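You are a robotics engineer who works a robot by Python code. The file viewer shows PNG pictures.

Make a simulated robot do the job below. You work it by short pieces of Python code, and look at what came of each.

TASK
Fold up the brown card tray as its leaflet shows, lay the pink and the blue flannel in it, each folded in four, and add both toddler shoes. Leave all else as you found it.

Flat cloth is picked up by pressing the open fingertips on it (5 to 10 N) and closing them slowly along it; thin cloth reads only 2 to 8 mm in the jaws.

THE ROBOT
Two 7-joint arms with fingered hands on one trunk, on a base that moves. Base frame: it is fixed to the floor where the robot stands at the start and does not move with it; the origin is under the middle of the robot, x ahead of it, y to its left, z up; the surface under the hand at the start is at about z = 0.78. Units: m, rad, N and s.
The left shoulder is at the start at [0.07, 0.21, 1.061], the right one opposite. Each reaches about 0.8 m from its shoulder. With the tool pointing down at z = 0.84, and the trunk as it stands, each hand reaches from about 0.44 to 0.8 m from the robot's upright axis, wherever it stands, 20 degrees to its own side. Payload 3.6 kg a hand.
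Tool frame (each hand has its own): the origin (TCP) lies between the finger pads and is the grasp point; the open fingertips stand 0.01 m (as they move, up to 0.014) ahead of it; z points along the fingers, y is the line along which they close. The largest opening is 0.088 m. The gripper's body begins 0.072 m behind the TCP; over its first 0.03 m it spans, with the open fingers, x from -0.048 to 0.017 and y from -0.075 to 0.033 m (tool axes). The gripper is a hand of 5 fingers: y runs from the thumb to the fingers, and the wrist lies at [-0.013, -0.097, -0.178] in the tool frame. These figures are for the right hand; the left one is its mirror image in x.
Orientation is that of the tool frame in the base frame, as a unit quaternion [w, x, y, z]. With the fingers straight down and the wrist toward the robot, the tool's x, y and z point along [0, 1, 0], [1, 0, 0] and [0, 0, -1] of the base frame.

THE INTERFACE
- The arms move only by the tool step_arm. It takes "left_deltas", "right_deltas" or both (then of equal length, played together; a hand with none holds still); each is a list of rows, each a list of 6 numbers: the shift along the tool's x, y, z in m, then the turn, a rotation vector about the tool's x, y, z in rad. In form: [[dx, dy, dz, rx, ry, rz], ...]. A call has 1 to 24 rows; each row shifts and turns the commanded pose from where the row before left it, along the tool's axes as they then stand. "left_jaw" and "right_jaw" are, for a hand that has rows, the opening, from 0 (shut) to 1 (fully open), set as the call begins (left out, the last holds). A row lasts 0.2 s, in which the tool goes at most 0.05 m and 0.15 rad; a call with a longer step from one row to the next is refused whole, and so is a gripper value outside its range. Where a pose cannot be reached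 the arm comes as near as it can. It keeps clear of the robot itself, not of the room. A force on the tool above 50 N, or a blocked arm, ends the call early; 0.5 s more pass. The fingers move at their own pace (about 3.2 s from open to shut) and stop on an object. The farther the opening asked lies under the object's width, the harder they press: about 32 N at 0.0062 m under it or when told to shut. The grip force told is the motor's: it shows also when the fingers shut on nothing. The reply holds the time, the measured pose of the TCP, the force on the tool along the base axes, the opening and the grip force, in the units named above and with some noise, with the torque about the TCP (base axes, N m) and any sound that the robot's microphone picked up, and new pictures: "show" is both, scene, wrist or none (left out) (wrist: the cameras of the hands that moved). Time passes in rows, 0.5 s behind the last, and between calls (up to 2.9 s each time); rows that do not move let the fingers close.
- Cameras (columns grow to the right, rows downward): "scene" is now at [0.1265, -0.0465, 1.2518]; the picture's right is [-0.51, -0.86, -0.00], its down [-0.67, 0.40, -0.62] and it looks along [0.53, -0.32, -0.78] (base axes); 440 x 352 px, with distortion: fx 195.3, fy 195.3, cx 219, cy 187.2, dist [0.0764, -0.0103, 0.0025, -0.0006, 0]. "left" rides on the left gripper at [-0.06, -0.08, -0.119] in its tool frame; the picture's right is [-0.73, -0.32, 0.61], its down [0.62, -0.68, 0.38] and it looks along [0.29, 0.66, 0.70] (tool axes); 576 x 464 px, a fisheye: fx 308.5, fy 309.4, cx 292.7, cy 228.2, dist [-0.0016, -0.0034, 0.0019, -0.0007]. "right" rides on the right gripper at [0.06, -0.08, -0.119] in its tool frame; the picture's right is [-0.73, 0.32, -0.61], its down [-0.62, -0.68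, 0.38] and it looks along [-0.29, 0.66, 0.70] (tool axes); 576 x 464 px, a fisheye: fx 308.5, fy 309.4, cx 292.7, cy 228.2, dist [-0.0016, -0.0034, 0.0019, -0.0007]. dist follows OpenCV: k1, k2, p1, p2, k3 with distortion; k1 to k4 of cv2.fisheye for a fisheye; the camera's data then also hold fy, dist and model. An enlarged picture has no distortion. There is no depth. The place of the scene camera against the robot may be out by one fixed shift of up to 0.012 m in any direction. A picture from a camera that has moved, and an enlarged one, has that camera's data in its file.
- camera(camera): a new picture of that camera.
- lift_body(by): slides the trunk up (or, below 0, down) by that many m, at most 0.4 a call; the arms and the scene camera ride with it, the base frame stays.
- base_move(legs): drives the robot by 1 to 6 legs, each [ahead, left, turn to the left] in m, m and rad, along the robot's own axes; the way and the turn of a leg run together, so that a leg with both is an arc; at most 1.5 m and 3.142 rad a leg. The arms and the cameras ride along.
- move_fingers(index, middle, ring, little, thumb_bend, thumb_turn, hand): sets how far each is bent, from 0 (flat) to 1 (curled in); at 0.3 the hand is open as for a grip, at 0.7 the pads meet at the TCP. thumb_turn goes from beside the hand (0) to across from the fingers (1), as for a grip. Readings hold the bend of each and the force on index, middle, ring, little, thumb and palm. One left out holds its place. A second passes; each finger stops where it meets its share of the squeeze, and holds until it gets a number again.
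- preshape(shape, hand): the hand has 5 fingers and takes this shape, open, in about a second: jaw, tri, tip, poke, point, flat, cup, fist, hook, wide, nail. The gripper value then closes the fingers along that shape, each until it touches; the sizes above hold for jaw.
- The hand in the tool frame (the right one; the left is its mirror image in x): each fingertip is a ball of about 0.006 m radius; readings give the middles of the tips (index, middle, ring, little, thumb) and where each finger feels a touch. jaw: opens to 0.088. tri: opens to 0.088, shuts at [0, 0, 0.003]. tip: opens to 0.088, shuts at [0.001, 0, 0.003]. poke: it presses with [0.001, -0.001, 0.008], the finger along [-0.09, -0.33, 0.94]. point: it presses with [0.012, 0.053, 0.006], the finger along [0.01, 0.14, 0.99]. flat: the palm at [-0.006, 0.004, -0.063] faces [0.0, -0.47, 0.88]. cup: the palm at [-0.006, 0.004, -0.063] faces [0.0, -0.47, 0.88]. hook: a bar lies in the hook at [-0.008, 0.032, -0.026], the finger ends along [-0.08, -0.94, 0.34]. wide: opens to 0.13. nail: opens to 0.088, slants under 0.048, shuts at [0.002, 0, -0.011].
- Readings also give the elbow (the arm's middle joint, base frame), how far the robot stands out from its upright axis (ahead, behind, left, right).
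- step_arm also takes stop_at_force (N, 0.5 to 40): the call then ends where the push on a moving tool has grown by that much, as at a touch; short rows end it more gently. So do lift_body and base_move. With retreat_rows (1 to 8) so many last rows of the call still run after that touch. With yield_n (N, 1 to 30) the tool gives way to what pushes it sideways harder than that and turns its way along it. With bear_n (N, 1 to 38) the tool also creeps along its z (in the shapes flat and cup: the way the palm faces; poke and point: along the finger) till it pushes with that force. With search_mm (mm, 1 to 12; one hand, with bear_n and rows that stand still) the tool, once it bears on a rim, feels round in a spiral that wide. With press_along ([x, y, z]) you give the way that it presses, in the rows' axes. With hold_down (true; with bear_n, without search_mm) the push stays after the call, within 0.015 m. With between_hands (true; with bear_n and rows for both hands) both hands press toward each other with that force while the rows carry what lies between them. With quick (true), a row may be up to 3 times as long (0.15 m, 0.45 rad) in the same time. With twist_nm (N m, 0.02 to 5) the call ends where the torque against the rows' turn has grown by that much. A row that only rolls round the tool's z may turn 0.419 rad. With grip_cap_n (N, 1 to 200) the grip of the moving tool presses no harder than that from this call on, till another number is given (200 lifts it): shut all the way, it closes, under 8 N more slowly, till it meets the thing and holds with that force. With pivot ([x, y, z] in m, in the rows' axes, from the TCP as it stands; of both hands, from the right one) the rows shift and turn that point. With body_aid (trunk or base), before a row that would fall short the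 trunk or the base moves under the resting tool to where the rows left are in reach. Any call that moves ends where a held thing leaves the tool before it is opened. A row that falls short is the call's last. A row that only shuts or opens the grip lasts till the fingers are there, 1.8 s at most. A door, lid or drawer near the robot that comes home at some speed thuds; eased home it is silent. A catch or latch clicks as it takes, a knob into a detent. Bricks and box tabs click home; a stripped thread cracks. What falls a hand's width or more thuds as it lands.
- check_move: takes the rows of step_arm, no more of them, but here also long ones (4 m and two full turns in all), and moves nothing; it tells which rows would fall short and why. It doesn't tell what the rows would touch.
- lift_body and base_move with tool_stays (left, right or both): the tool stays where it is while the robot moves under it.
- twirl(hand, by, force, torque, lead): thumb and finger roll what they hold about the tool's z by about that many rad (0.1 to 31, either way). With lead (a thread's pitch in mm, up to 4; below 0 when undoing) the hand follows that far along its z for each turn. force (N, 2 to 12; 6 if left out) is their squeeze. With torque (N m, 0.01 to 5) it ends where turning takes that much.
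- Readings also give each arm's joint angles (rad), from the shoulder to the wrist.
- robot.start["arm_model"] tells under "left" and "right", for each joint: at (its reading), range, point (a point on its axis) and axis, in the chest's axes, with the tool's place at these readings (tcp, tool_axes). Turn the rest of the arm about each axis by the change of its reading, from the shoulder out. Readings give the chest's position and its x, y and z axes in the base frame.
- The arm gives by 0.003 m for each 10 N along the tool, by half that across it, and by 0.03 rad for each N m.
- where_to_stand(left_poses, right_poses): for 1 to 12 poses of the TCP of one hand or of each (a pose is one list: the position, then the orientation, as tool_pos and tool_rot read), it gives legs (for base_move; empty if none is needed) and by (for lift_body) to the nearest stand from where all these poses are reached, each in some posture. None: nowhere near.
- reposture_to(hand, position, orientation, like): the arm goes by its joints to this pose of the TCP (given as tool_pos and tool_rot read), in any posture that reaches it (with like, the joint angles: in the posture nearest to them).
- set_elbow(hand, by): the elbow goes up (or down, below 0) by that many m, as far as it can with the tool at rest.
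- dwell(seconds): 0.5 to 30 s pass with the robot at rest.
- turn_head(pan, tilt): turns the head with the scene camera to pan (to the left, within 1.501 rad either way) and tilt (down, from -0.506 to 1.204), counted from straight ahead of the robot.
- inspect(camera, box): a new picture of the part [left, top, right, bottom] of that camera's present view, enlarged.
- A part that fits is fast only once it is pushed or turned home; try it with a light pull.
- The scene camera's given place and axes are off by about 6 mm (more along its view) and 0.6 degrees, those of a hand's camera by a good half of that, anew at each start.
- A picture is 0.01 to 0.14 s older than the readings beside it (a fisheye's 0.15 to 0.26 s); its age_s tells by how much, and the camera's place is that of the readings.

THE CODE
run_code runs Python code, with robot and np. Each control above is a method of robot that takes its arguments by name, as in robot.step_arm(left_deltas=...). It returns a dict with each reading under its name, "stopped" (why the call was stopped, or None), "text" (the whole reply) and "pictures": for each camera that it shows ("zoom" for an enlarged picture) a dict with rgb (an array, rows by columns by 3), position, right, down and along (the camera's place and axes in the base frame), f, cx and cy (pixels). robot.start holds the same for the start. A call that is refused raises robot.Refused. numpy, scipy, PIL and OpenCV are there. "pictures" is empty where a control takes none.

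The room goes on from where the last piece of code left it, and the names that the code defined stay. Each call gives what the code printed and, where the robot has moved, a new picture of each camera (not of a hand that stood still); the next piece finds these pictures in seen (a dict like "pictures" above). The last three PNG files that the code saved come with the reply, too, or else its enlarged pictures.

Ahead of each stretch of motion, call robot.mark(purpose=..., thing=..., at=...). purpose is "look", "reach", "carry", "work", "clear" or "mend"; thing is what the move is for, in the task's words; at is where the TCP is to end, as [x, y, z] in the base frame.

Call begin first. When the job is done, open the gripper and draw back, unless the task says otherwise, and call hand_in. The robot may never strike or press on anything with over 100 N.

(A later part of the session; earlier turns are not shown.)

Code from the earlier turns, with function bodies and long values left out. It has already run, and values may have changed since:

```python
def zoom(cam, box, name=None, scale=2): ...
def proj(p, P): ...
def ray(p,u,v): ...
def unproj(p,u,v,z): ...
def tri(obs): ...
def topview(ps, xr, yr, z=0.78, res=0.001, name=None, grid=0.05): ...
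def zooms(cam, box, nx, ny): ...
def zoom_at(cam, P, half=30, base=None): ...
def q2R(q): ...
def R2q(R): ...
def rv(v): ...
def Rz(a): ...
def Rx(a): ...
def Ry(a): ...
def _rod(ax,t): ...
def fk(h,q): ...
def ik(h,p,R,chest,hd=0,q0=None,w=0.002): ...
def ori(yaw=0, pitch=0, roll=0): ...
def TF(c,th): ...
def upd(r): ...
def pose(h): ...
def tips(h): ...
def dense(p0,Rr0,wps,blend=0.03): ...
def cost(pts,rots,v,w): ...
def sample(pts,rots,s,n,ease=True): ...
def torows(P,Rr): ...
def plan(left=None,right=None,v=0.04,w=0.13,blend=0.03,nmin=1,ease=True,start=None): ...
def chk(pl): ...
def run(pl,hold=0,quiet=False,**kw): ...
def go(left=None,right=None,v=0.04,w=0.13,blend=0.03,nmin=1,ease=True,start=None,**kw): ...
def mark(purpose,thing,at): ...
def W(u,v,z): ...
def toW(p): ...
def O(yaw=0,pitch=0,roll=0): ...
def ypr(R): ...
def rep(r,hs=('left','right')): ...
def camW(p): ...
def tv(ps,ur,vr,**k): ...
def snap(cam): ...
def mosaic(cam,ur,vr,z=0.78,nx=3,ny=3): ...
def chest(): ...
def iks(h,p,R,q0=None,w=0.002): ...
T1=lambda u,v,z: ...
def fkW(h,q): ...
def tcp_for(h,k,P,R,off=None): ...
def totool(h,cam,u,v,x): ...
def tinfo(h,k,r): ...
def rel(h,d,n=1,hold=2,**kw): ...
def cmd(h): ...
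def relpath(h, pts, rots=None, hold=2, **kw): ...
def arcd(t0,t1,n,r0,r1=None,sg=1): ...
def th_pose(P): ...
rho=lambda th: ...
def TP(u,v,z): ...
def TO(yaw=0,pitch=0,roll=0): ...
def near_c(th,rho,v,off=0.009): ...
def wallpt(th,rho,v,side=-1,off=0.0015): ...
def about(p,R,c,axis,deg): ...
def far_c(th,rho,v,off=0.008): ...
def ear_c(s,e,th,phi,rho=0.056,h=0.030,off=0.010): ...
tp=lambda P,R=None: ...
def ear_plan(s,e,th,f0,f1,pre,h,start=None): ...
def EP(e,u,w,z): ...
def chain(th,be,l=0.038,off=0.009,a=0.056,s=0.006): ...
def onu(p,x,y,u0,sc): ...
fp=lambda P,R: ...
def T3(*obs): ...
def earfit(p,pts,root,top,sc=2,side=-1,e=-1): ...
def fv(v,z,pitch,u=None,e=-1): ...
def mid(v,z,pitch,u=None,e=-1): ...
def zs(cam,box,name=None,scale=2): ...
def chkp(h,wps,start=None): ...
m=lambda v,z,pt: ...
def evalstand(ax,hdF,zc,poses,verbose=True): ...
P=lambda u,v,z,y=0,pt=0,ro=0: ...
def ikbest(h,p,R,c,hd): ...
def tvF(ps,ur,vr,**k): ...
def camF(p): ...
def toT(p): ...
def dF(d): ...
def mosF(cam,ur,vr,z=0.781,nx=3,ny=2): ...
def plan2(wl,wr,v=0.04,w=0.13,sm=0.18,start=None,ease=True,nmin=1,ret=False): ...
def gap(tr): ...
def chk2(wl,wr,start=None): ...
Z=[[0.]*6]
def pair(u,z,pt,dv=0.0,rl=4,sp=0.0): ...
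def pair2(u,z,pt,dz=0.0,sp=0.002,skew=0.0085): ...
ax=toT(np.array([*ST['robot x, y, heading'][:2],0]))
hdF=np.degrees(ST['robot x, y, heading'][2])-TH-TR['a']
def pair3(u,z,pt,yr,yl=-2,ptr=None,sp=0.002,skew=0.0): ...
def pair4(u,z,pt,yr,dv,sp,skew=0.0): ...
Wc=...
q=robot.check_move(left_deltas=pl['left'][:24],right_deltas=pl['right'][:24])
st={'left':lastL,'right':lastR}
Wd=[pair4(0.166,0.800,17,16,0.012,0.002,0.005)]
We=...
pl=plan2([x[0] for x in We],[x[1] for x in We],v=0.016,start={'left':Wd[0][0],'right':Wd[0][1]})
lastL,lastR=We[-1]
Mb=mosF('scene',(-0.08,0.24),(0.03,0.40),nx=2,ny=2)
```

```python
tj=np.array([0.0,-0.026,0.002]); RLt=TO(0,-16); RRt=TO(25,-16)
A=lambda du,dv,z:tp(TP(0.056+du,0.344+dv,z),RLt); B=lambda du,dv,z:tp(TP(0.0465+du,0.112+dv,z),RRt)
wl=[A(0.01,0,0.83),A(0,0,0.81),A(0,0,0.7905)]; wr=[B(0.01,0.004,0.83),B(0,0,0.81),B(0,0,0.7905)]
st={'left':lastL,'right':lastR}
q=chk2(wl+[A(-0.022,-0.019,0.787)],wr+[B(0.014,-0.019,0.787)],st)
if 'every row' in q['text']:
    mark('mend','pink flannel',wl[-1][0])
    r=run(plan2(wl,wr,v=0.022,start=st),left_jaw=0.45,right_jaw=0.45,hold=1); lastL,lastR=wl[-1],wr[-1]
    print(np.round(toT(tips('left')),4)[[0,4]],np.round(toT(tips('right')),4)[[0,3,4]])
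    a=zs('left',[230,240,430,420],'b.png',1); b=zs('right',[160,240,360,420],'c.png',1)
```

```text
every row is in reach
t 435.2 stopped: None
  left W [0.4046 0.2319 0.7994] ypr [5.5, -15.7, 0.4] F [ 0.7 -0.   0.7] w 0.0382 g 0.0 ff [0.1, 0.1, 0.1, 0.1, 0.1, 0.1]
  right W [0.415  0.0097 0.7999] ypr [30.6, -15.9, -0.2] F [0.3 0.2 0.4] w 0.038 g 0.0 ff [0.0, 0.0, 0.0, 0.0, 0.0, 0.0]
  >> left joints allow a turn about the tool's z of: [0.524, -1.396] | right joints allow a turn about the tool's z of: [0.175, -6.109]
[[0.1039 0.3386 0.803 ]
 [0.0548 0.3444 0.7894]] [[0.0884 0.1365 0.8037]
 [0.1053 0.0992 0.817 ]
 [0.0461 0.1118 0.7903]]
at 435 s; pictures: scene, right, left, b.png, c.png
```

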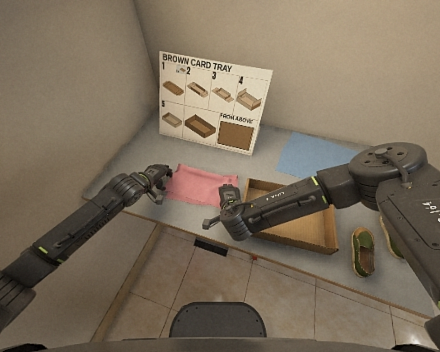

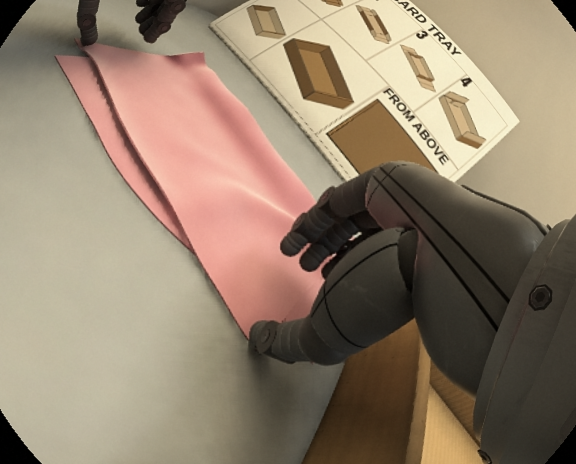

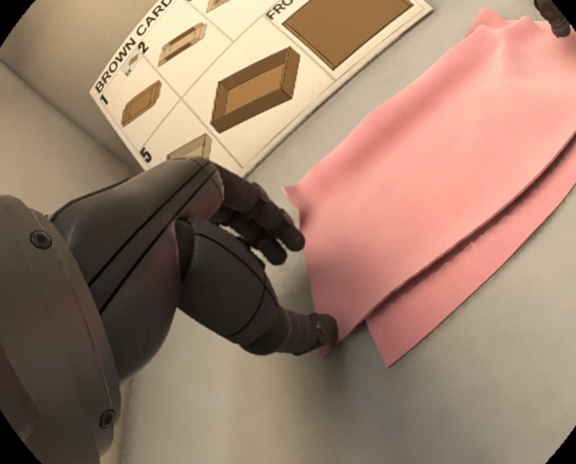

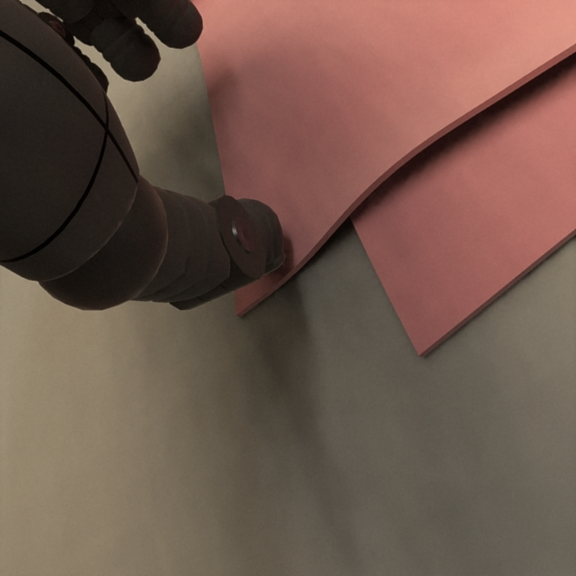

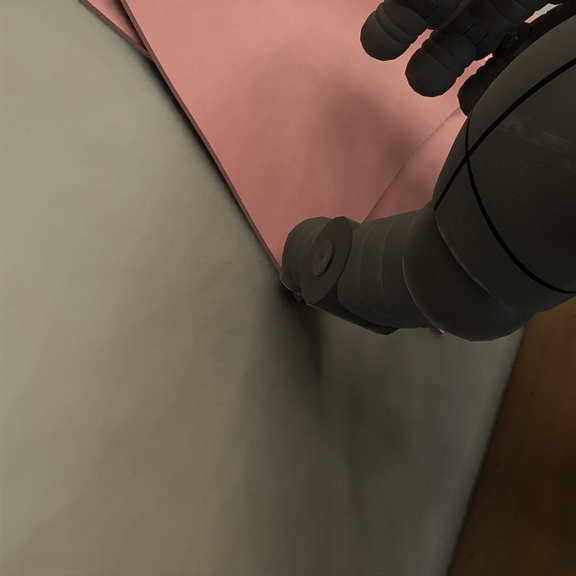

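```python
down=[float(x) for x in RLt.T@np.array([0,0,-1.])]; print(down,RRt.T@np.array([0,0,-1.]))
rl=[float(x) for x in RLt.T@(TP(-0.022,-0.018,0)-TP(0,0,0))/6]+[0,0,0]; rr=[float(x) for x in RRt.T@(TP(0.014,-0.019,0)-TP(0,0,0))/6]+[0,0,0]
mark('mend','pink flannel',A(-0.022,-0.018,0.787)[0])
r=run({'left':Z*5+[rl]*6,'right':Z*5+[rr]*6},bear_n=3,press_along=down)
print(np.round(toT(tips('left')),4)[[0,4]],np.round(toT(tips('right')),4)[[0,3,4]])
Mb=mosF('scene',(-0.02,0.22),(0.05,0.39),nx=2,ny=2)
tvF(Mb,(-0.02,0.22),(0.05,0.39),res=0.00035,name='a.png',z=0.783,grid=0.02)
tvF([snap('right'),snap('left')],(-0.02,0.22),(0.05,0.39),res=0.00035,name='b.png',z=0.782,grid=0.02)
```

```text
[0.0, -0.27563735581699916, 0.961261695938319] [ 0.     -0.2756  0.9613]
t 438.0 stopped: None
  left W [0.3841 0.2116 0.7976] ypr [5.5, -15.7, 0.4] F [1.8 0.3 4.4] w 0.0389 g 0.0 ff [0.1, 0.0, 0.0, 0.1, 0.0, 0.1]
  right W [ 0.4298 -0.0076  0.7979] ypr [30.7, -15.7, -0.1] F [-0.6  1.1  5.1] w 0.0384 g 0.1 ff [0.1, 0.1, 0.1, 0.0, 0.0, 0.0]
  >> left joints allow a turn about the tool's z of: [0.524, -1.396] | right joints allow a turn about the tool's z of: [0.175, -6.109]
[[0.0815 0.3204 0.8012]
 [0.0334 0.326  0.7881]] [[0.1014 0.1179 0.8016]
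 [0.1184 0.0806 0.8148]
 [0.059  0.0931 0.7882]]
at 438 s; pictures: scene, right, left, a.png, b.png
```

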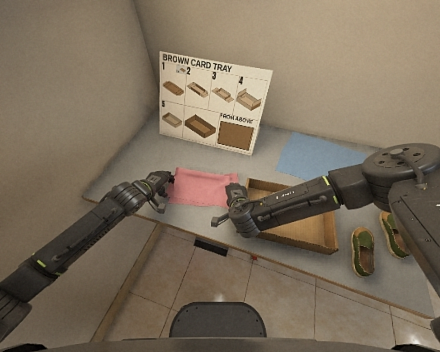

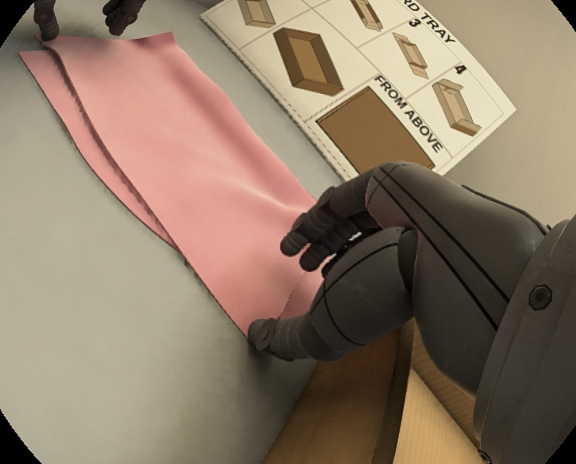

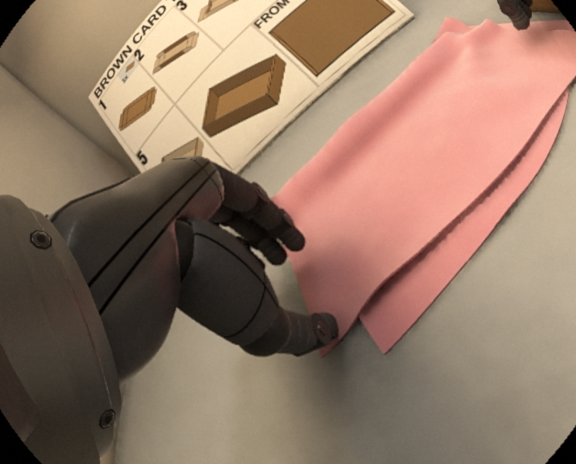

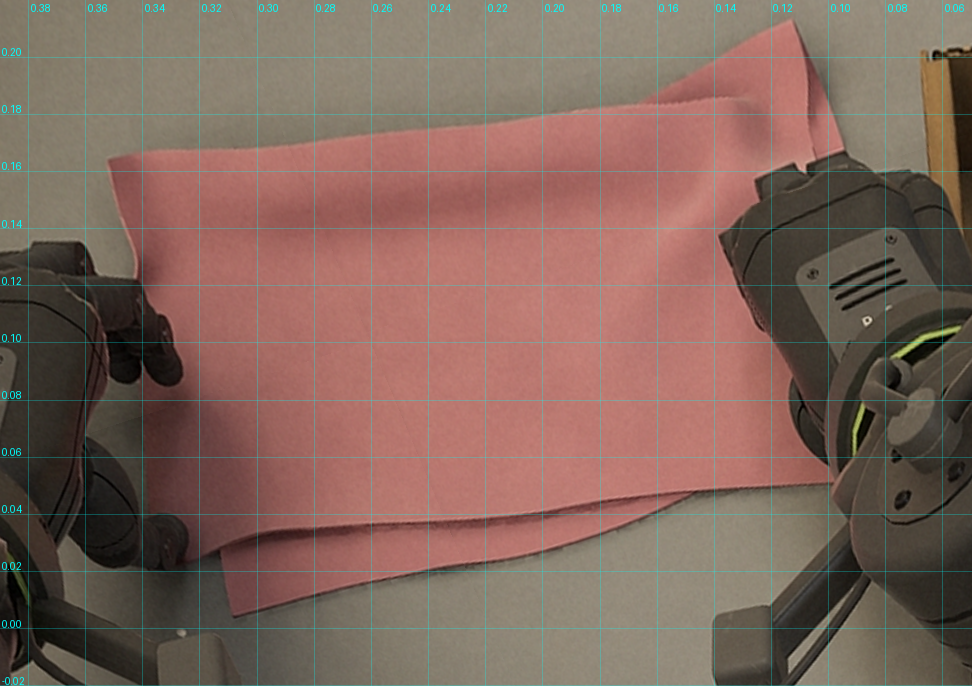

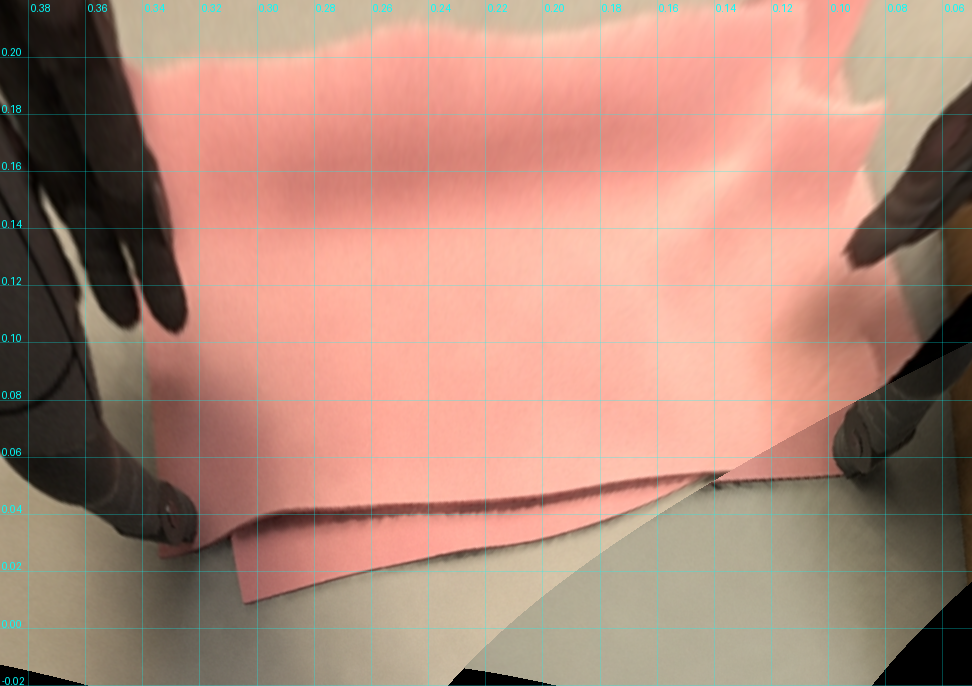

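```python
st={'left':cmd('left'),'right':cmd('right')}
pl_,Rl_=pose('left'); pr_,Rr_=pose('right'); up=np.array([0,0,0.03])
Rp=P(0.112,0.213,0.796,101,0,-3)
wl=[(pl_+up,Rl_),P(0.03,0.35,0.875,0,-12),P(0.02,0.37,0.90,0,-10),P(0.02,0.37,0.90,0,-10)]
wr=[(pr_+up,Rr_),P(0.10,0.15,0.86,60,-8),P(0.112,0.213,0.835,101,0,-3),Rp]
q=chk2(wl+[wl[-1]]*4,wr+[P(0.105,0.19,0.925,100,-4),P(0.07,0.06,0.92,95,-10),P(0.075,-0.02,0.87,95,-16),P(0.08,-0.07,0.805,95,-22)],st)
pl,tr=plan2(wl,wr,v=0.03,w=0.14,start=st,ret=True); print(min(gap(tr)))
evalstand(ax[:2],hdF,1.21,[('left',x) for x in wl]+[('right',x) for x in wr]);
```

```text
every row is in reach
0.098
l [0.057 0.326 0.828] [5.5, -15.7, 0.4] e 0.0000 mg 0.55 L 0.382 elbow [-0.34  0.46  1.04] maxv 0.49 [ 0.2  1.  -0.7  2.   0.2 -0.7  0.9]
l [0.03  0.35  0.875] [5.7, -12.0, 0.0] e 0.0000 mg 0.41 L 0.347 elbow [-0.34  0.5   1.12] maxv 0.51 [ 0.4  1.3 -0.9  2.1  0.3 -0.7  1.1]
l [0.02 0.37 0.9 ] [5.7, -10.0, 0.0] e 0.0000 mg 0.38 L 0.339 elbow [-0.35  0.51  1.15] maxv 0.51 [ 0.4  1.4 -0.9  2.1  0.5 -0.7  1. ]
l [0.02 0.37 0.9 ] [5.7, -10.0, 0.0] e 0.0000 mg 0.38 L 0.339 elbow [-0.35  0.51  1.15] maxv 0.51 [ 0.4  1.4 -0.9  2.1  0.5 -0.7  1. ]
r [0.081 0.103 0.828] [30.7, -15.7, -0.1] e 0.0000 mg 0.32 L 0.420 elbow [-0.2  -0.21  0.92] maxv 0.09 [ 0.2  0.1 -0.8  1.8 -0.3 -1.1  0.7]
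r [0.1  0.15 0.86] [65.7, -8.0, 0.0] e 0.0000 mg 0.59 L 0.461 elbow [-0.03 -0.24  1.04] maxv 0.08 [ 1.   0.3 -1.4  1.6  0.7 -0.8  0.4]
r [0.112 0.213 0.835] [106.7, -0.0, -3.0] e 0.0000 mg 0.33 L 0.571 elbow [-0.03 -0.12  1.08] maxv 0.04 [ 1.1 -0.1 -1.4  0.8  1.6 -0.9 -0.9]
r [0.112 0.213 0.796] [106.7, -0.0, -3.0] e 0.0000 mg 0.25 L 0.585 elbow [-0.04 -0.1   1.06] maxv 0.01 [ 1.  -0.2 -1.4  0.7  1.6 -0.9 -1.1]
at 438 s; pictures: scene
```

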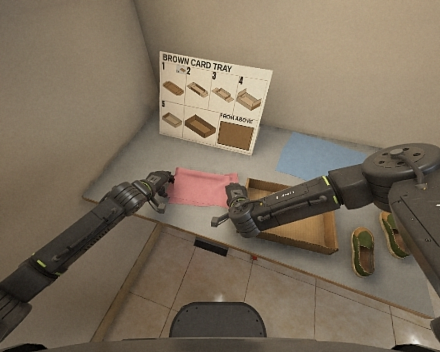

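```python
wl=wl[:3]; wr=[wr[0],wr[1],P(0.112,0.213,0.825,101,0,-3)]
mark('reach','pink flannel',Rp[0])
r=run(plan2(wl,wr,v=0.03,w=0.14,start=st),left_jaw=0.5,right_jaw=0.5,hold=2); lastL,lastR=wl[-1],wr[-1]
T0=np.array(r['right_ft_torque']); F0=np.array(r['right_ft_force']); print(T0,F0)
Mb=mosF('scene',(-0.02,0.24),(0.03,0.39),nx=2,ny=2)
tvF(Mb,(-0.02,0.24),(0.03,0.39),res=0.00035,name='a.png',z=0.783,grid=0.02)
tvF([snap('left')],(-0.02,0.24),(0.03,0.39),res=0.00035,name='b.png',z=0.782,grid=0.02)
tvF([snap('right')],(-0.02,0.24),(0.03,0.39),res=0.00035,name='c.png',z=0.782,grid=0.02)
```

```text
t 441.3 stopped: None
  left W [0.3425 0.2531 0.9   ] ypr [5.7, -10.4, -0.4] F [ 0.6 -0.9 -0.3] w 0.0448 g 0.0 ff [0.1, 0.1, 0.0, 0.0, 0.0, 0.1]
  right W [0.4505 0.1051 0.825 ] ypr [106.8, -0.0, -3.3] F [ 0.3 -0.4  0. ] w 0.0439 g 0.1 ff [0.0, 0.0, 0.0, 0.0, 0.1, 0.0]
  >> left joints allow a turn about the tool's z of: [3.316, -0.698] | right joints allow a turn about the tool's z of: [0.175, -0.698]
[0.06 0.01 0.02] [ 0.2 -0.5  0. ]
at 441 s; pictures: scene, right, left, a.png, b.png, c.png
```

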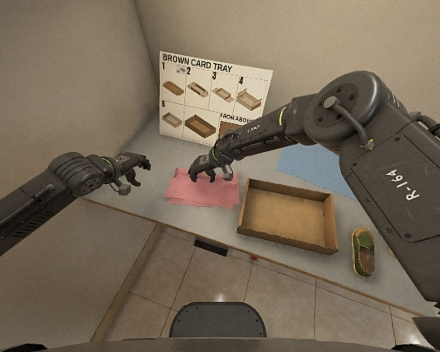

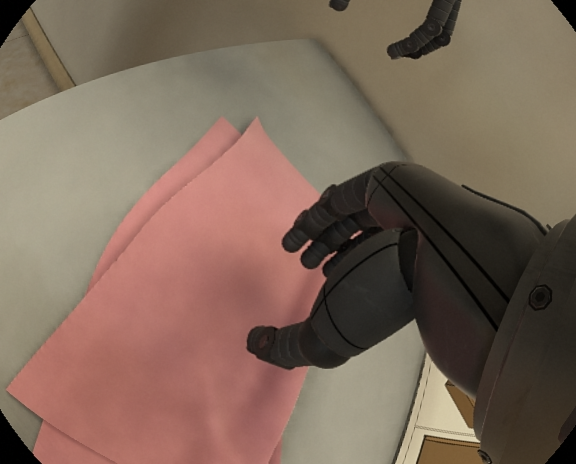

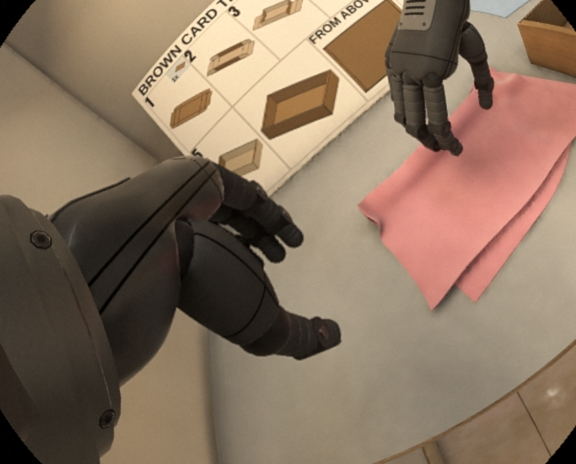

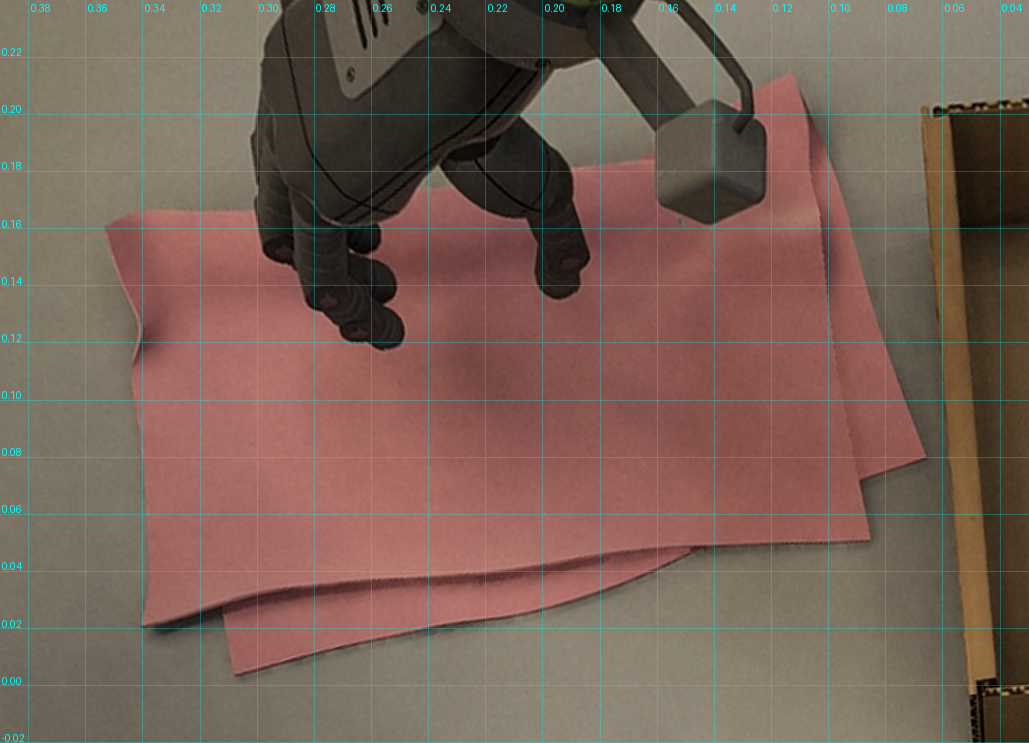

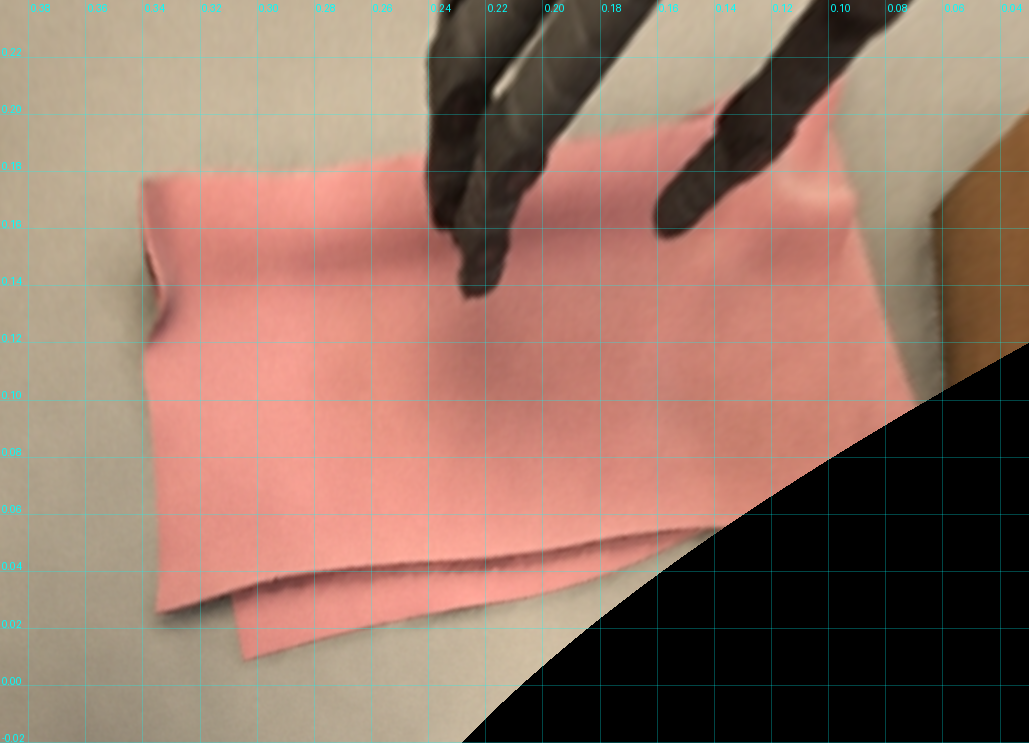

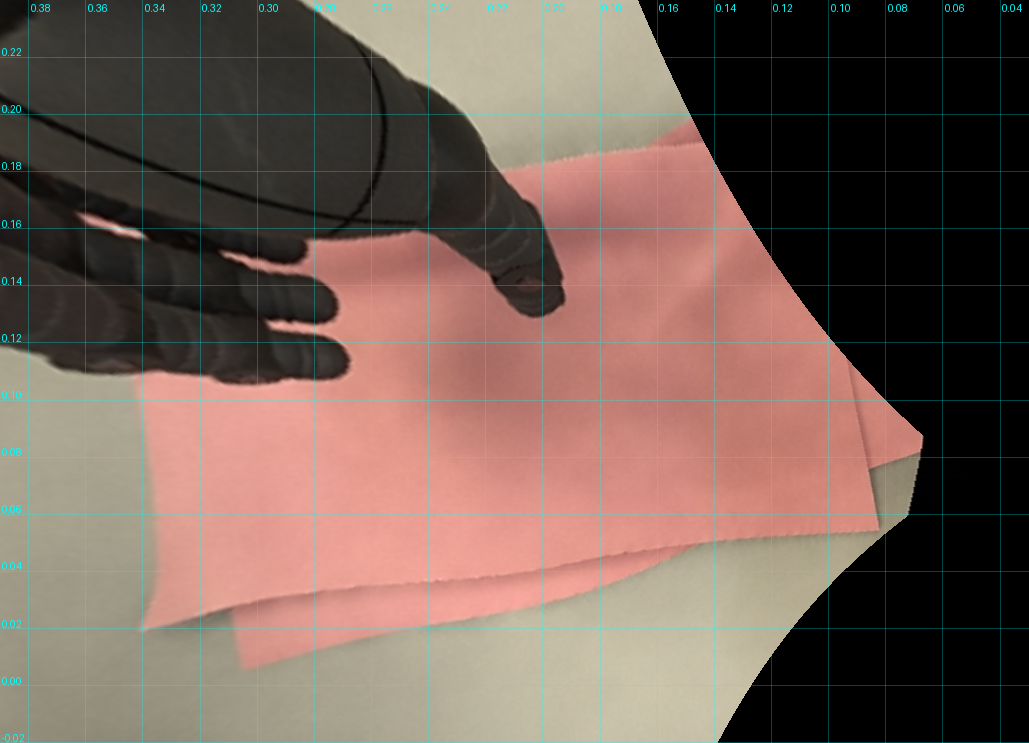

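```python
Rp=P(0.105,0.2085,0.796,101,0,-3)
r=go(right=[Rp],v=0.015,start={'right':lastR},quiet=True)
r=run({'right':Z*7},bear_n=9)
def bal(h,r,T0,F0):
    p,R=pose(h); T=R.T@(np.array(r[h+'_ft_torque'])-T0); F=R.T@(np.array(r[h+'_ft_force'])-F0)
    print(h,'F tool',np.round(F,1),'T tool',np.round(T,3),'centre of pressure y %.4f x %.4f'%(T[0]/F[2],-T[1]/F[2]), np.round(toT(tips(h))[:,2],4))
    return T[0]/F[2]
bal('right',r,T0,F0)
r2=upd(robot.dwell(seconds=0.5)); bal('right',r2,T0,F0)
```

```text
t 444.3 stopped: None
  right W [0.4438 0.1004 0.7909] ypr [106.8, -0.0, -3.3] F [-0.3 -1.4 11.1] w 0.0452 g 0.1 ff [0.1, 0.0, 0.1, 0.0, 0.0, 0.1]
  >> right joints allow a turn about the tool's z of: [2.443, -0.524]
right F tool [  0.2  -0.8 -11.1] T tool [ 0.031  0.102 -0.072] centre of pressure y -0.0028 x 0.0091 [0.7876 0.789  0.792  0.8019 0.7871]
right F tool [  0.1  -0.8 -10.5] T tool [ 0.014  0.071 -0.051] centre of pressure y -0.0013 x 0.0067 [0.7877 0.7891 0.792  0.8019 0.7871]
at 445 s; pictures: scene, right
```

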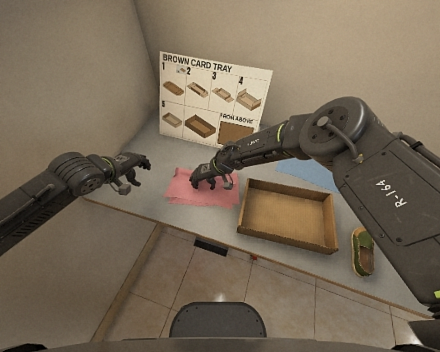

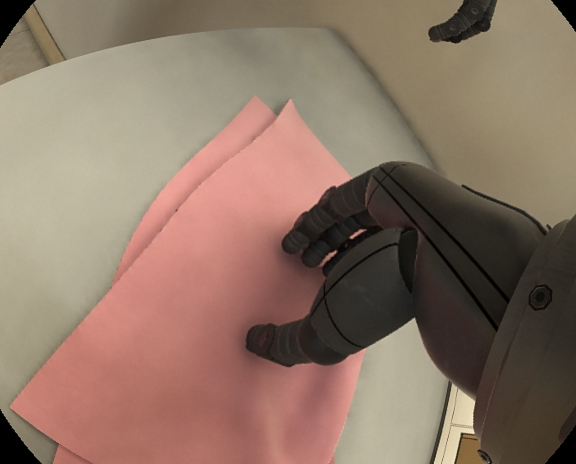

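```python
mark('work','pink flannel',Rp[0])
r=run({'right':Z*10},bear_n=9,right_jaw=0.0); bal('right',r,T0,F0); print(np.round(toT(tips('right')),4))
Mb=mosF('scene',(-0.02,0.24),(0.03,0.39),nx=2,ny=2)
tvF(Mb,(-0.02,0.24),(0.03,0.39),res=0.00035,name='a.png',z=0.783,grid=0.02)
b=zs('left',[340,40,576,320],'b.png',2)
```

```text
t 449.0 stopped: None
  right W [0.4442 0.1005 0.7917] ypr [106.8, -0.1, -3.4] F [-1.2  0.9  9.3] w 0.0 g 32.2 ff [0.0, 0.1, 0.0, 0.1, 0.0, 0.0]
  >> right joints allow a turn about the tool's z of: [2.443, -0.524]
right F tool [ 0.5  1.8 -9.3] T tool [ 0.091 -0.006  0.005] centre of pressure y -0.0097 x -0.0006 [0.7876 0.7884 0.7933 0.8046 0.7902]
[[0.1005 0.2128 0.7876]
 [0.115  0.214  0.7884]
 [0.1279 0.2136 0.7933]
 [0.1404 0.2164 0.8046]
 [0.1081 0.202  0.7902]]
at 449 s; pictures: scene, right, a.png, b.png
```

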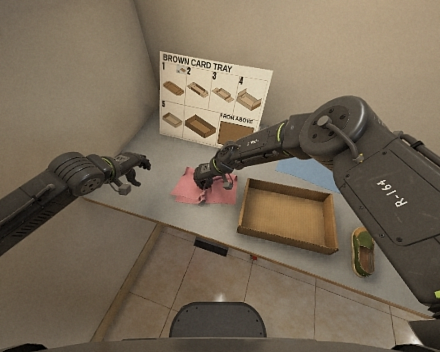

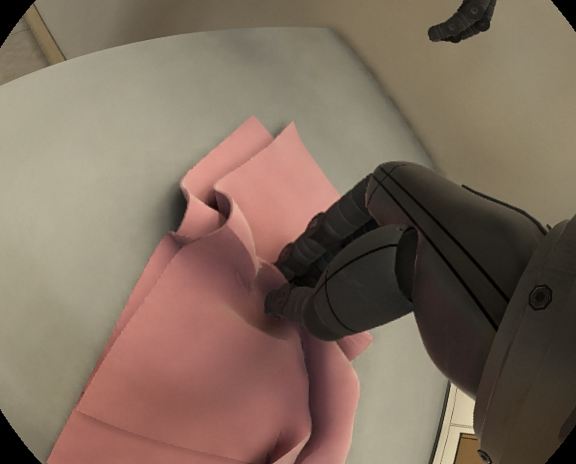

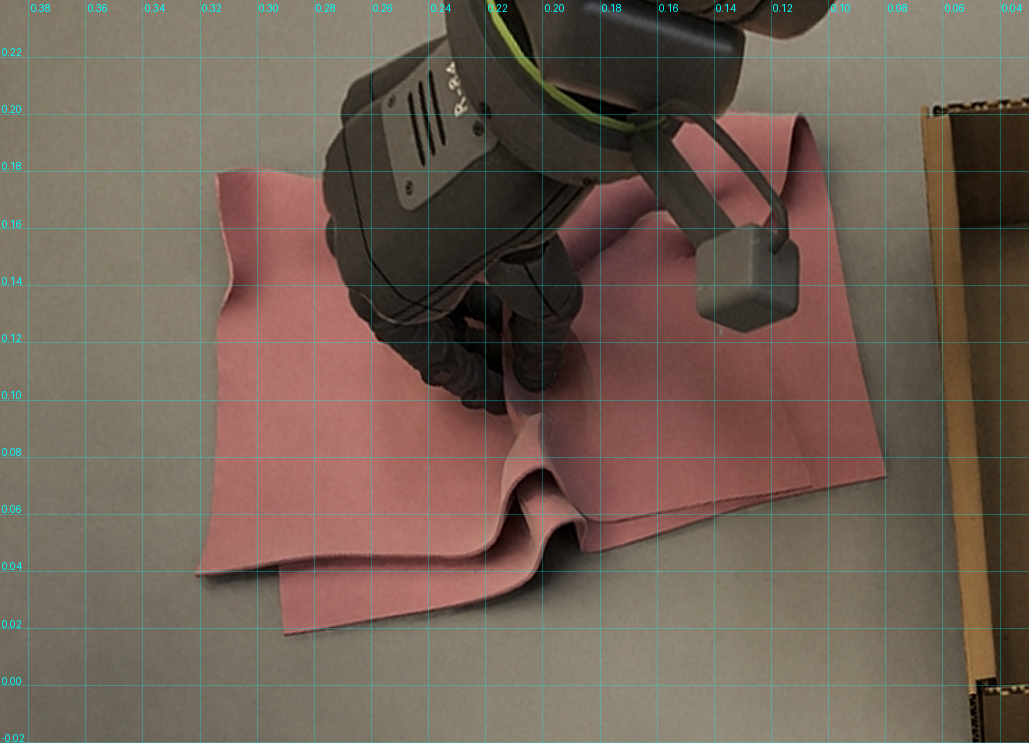

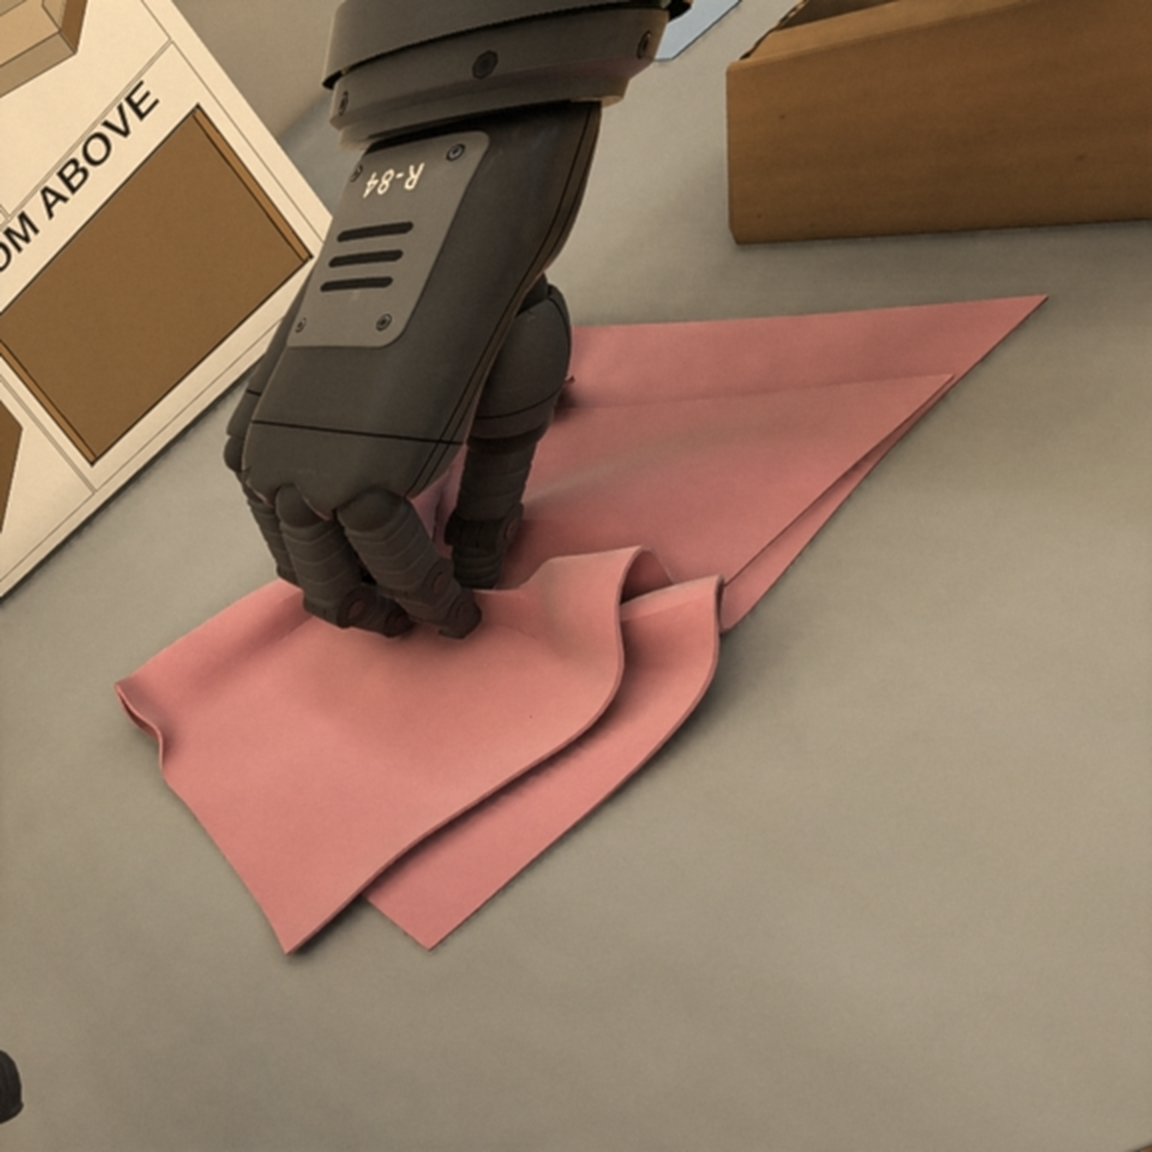

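```python
stR=cmd('right')
wr=[P(0.105,0.2085,0.82,101,0,-3),P(0.105,0.2085,0.865,101,0,-1)]
mark('work','pink flannel',P(0.10,0.2,0.925)[0])
r=go(right=wr,v=0.014,start={'right':stR},hold=1); lastR=wr[-1]
S=zs('scene',[155,140,255,220],'a.png',3)
b=zs('left',[340,20,576,300],'b.png',2)
```

```text
t 451.1 stopped: None
  right W [0.4431 0.1004 0.8654] ypr [106.6, 0.2, -0.7] F [ 0.3 -0.4 -0.3] w 0.0 g 32.0 ff [0.0, 0.0, 0.0, 0.0, 0.0, 0.0]
  >> right joints allow a turn about the tool's z of: [0.349, -0.873]
at 451 s; pictures: scene, right, a.png, b.png
```

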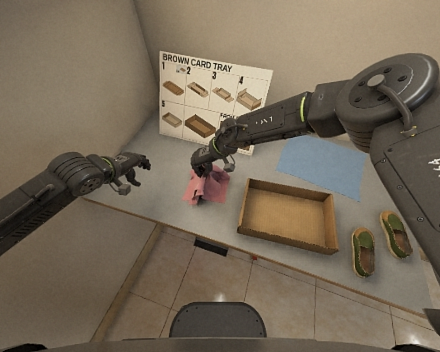

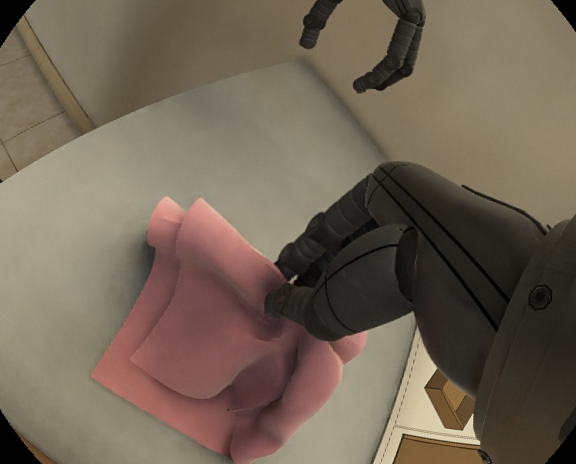

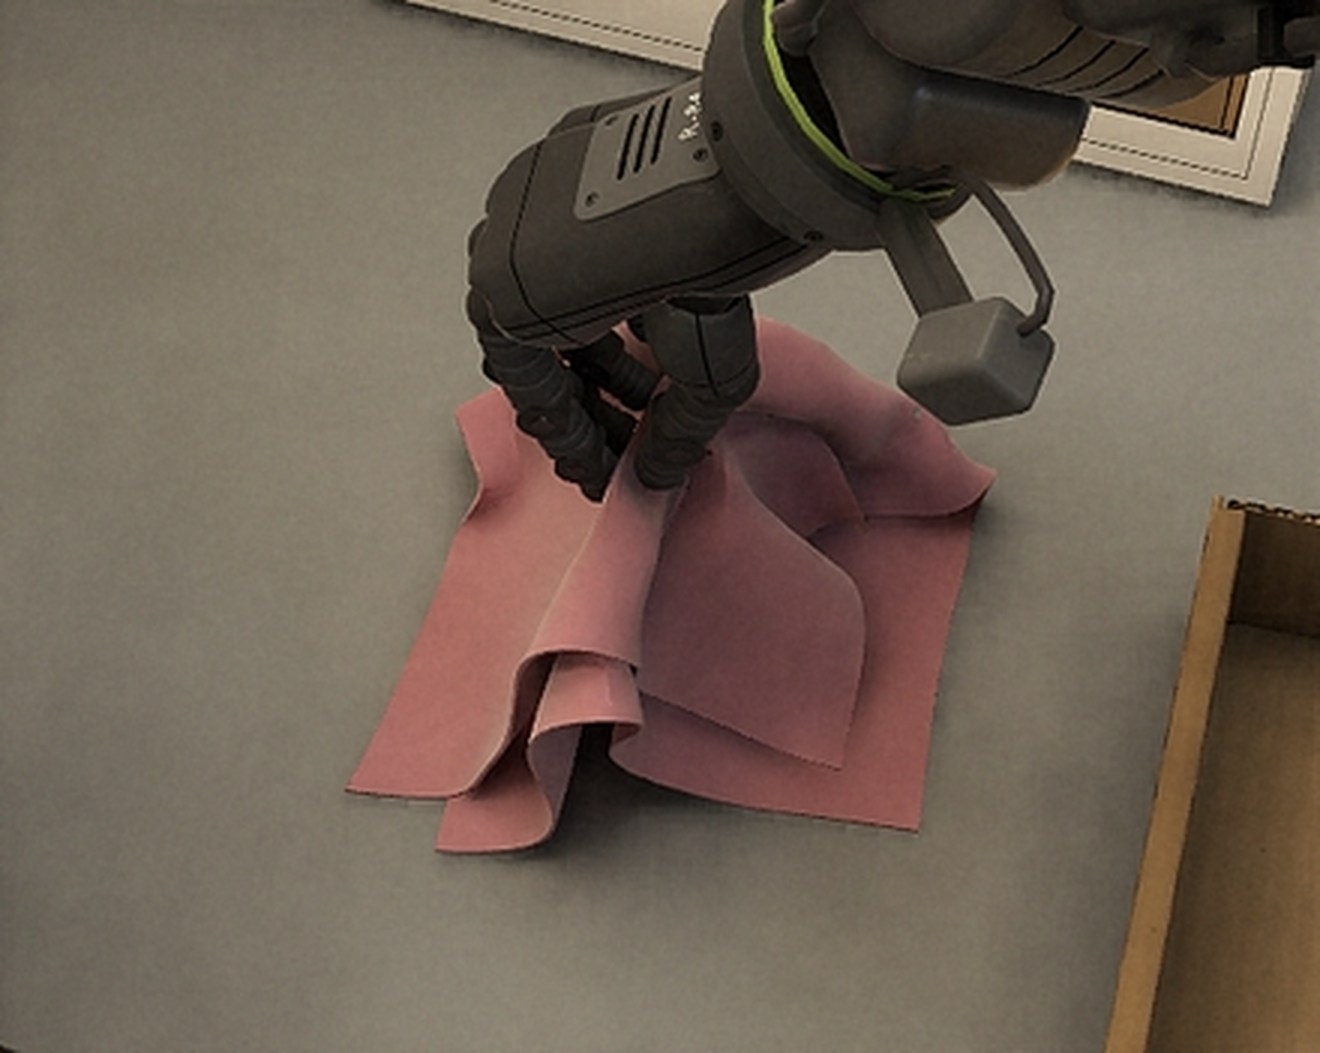

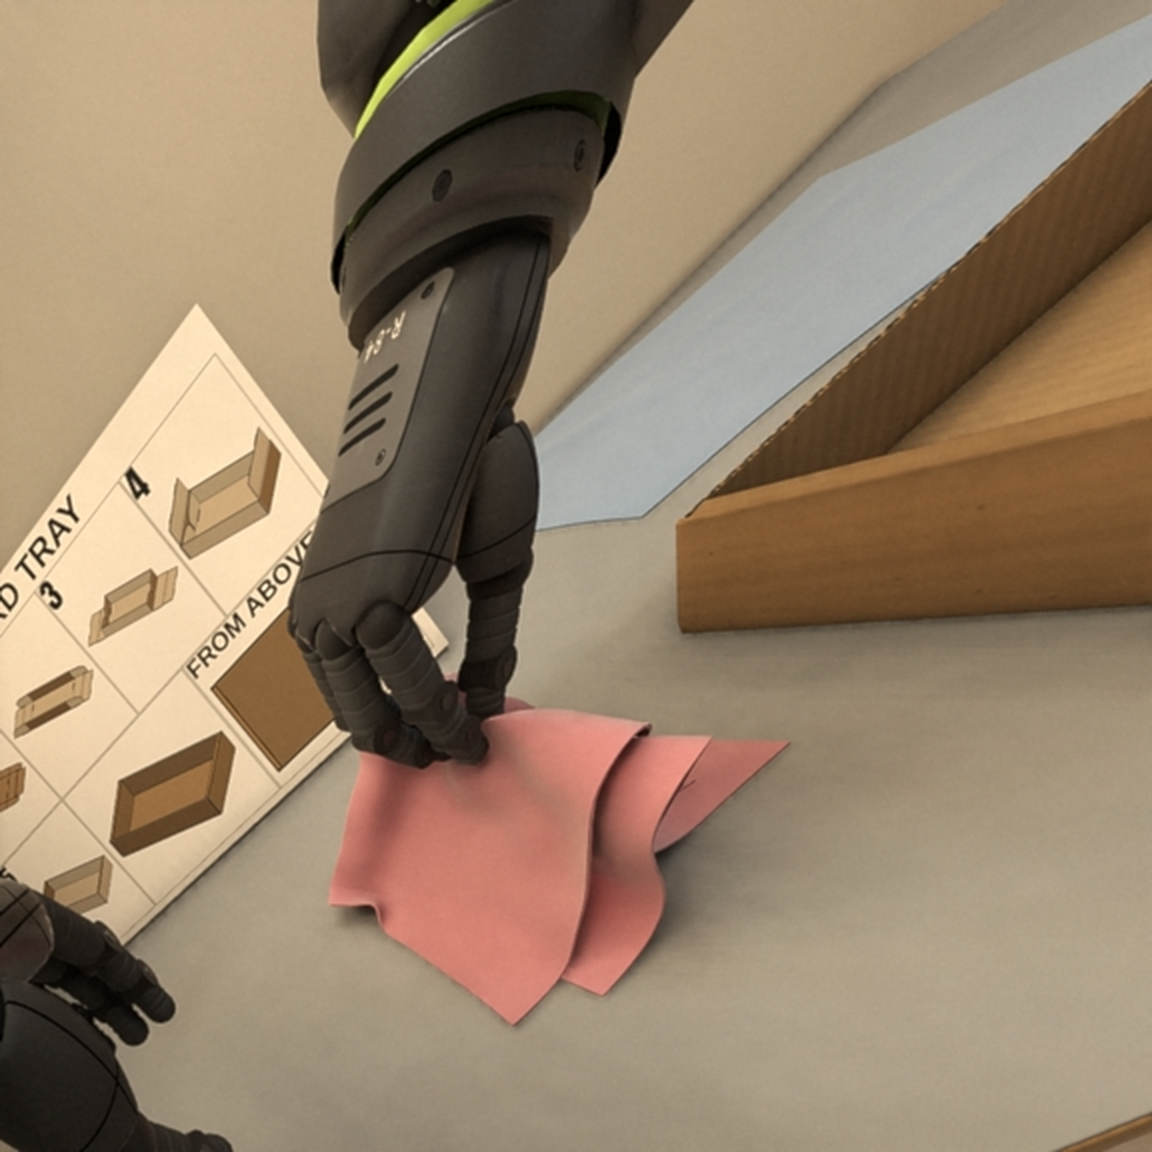

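```python
wr=[P(0.10,0.20,0.91,99,0,0),P(0.085,0.17,0.935,96,0,0)]
r=go(right=wr,v=0.014,start={'right':lastR},hold=2); lastR=wr[-1]
S=zs('scene',[160,130,260,210],'a.png',3)
b=zs('left',[340,0,576,240],'b.png',2)
```

```text
t 453.2 stopped: None
  right W [0.4272 0.0598 0.9351] ypr [101.5, 0.2, 0.2] F [ 0.5  0.2 -0.7] w 0.0 g 32.4 ff [0.1, 0.0, 0.1, 0.0, 0.0, 0.1]
  >> right joints allow a turn about the tool's z of: [0.175, -1.222]
at 454 s; pictures: scene, right, a.png, b.png
```

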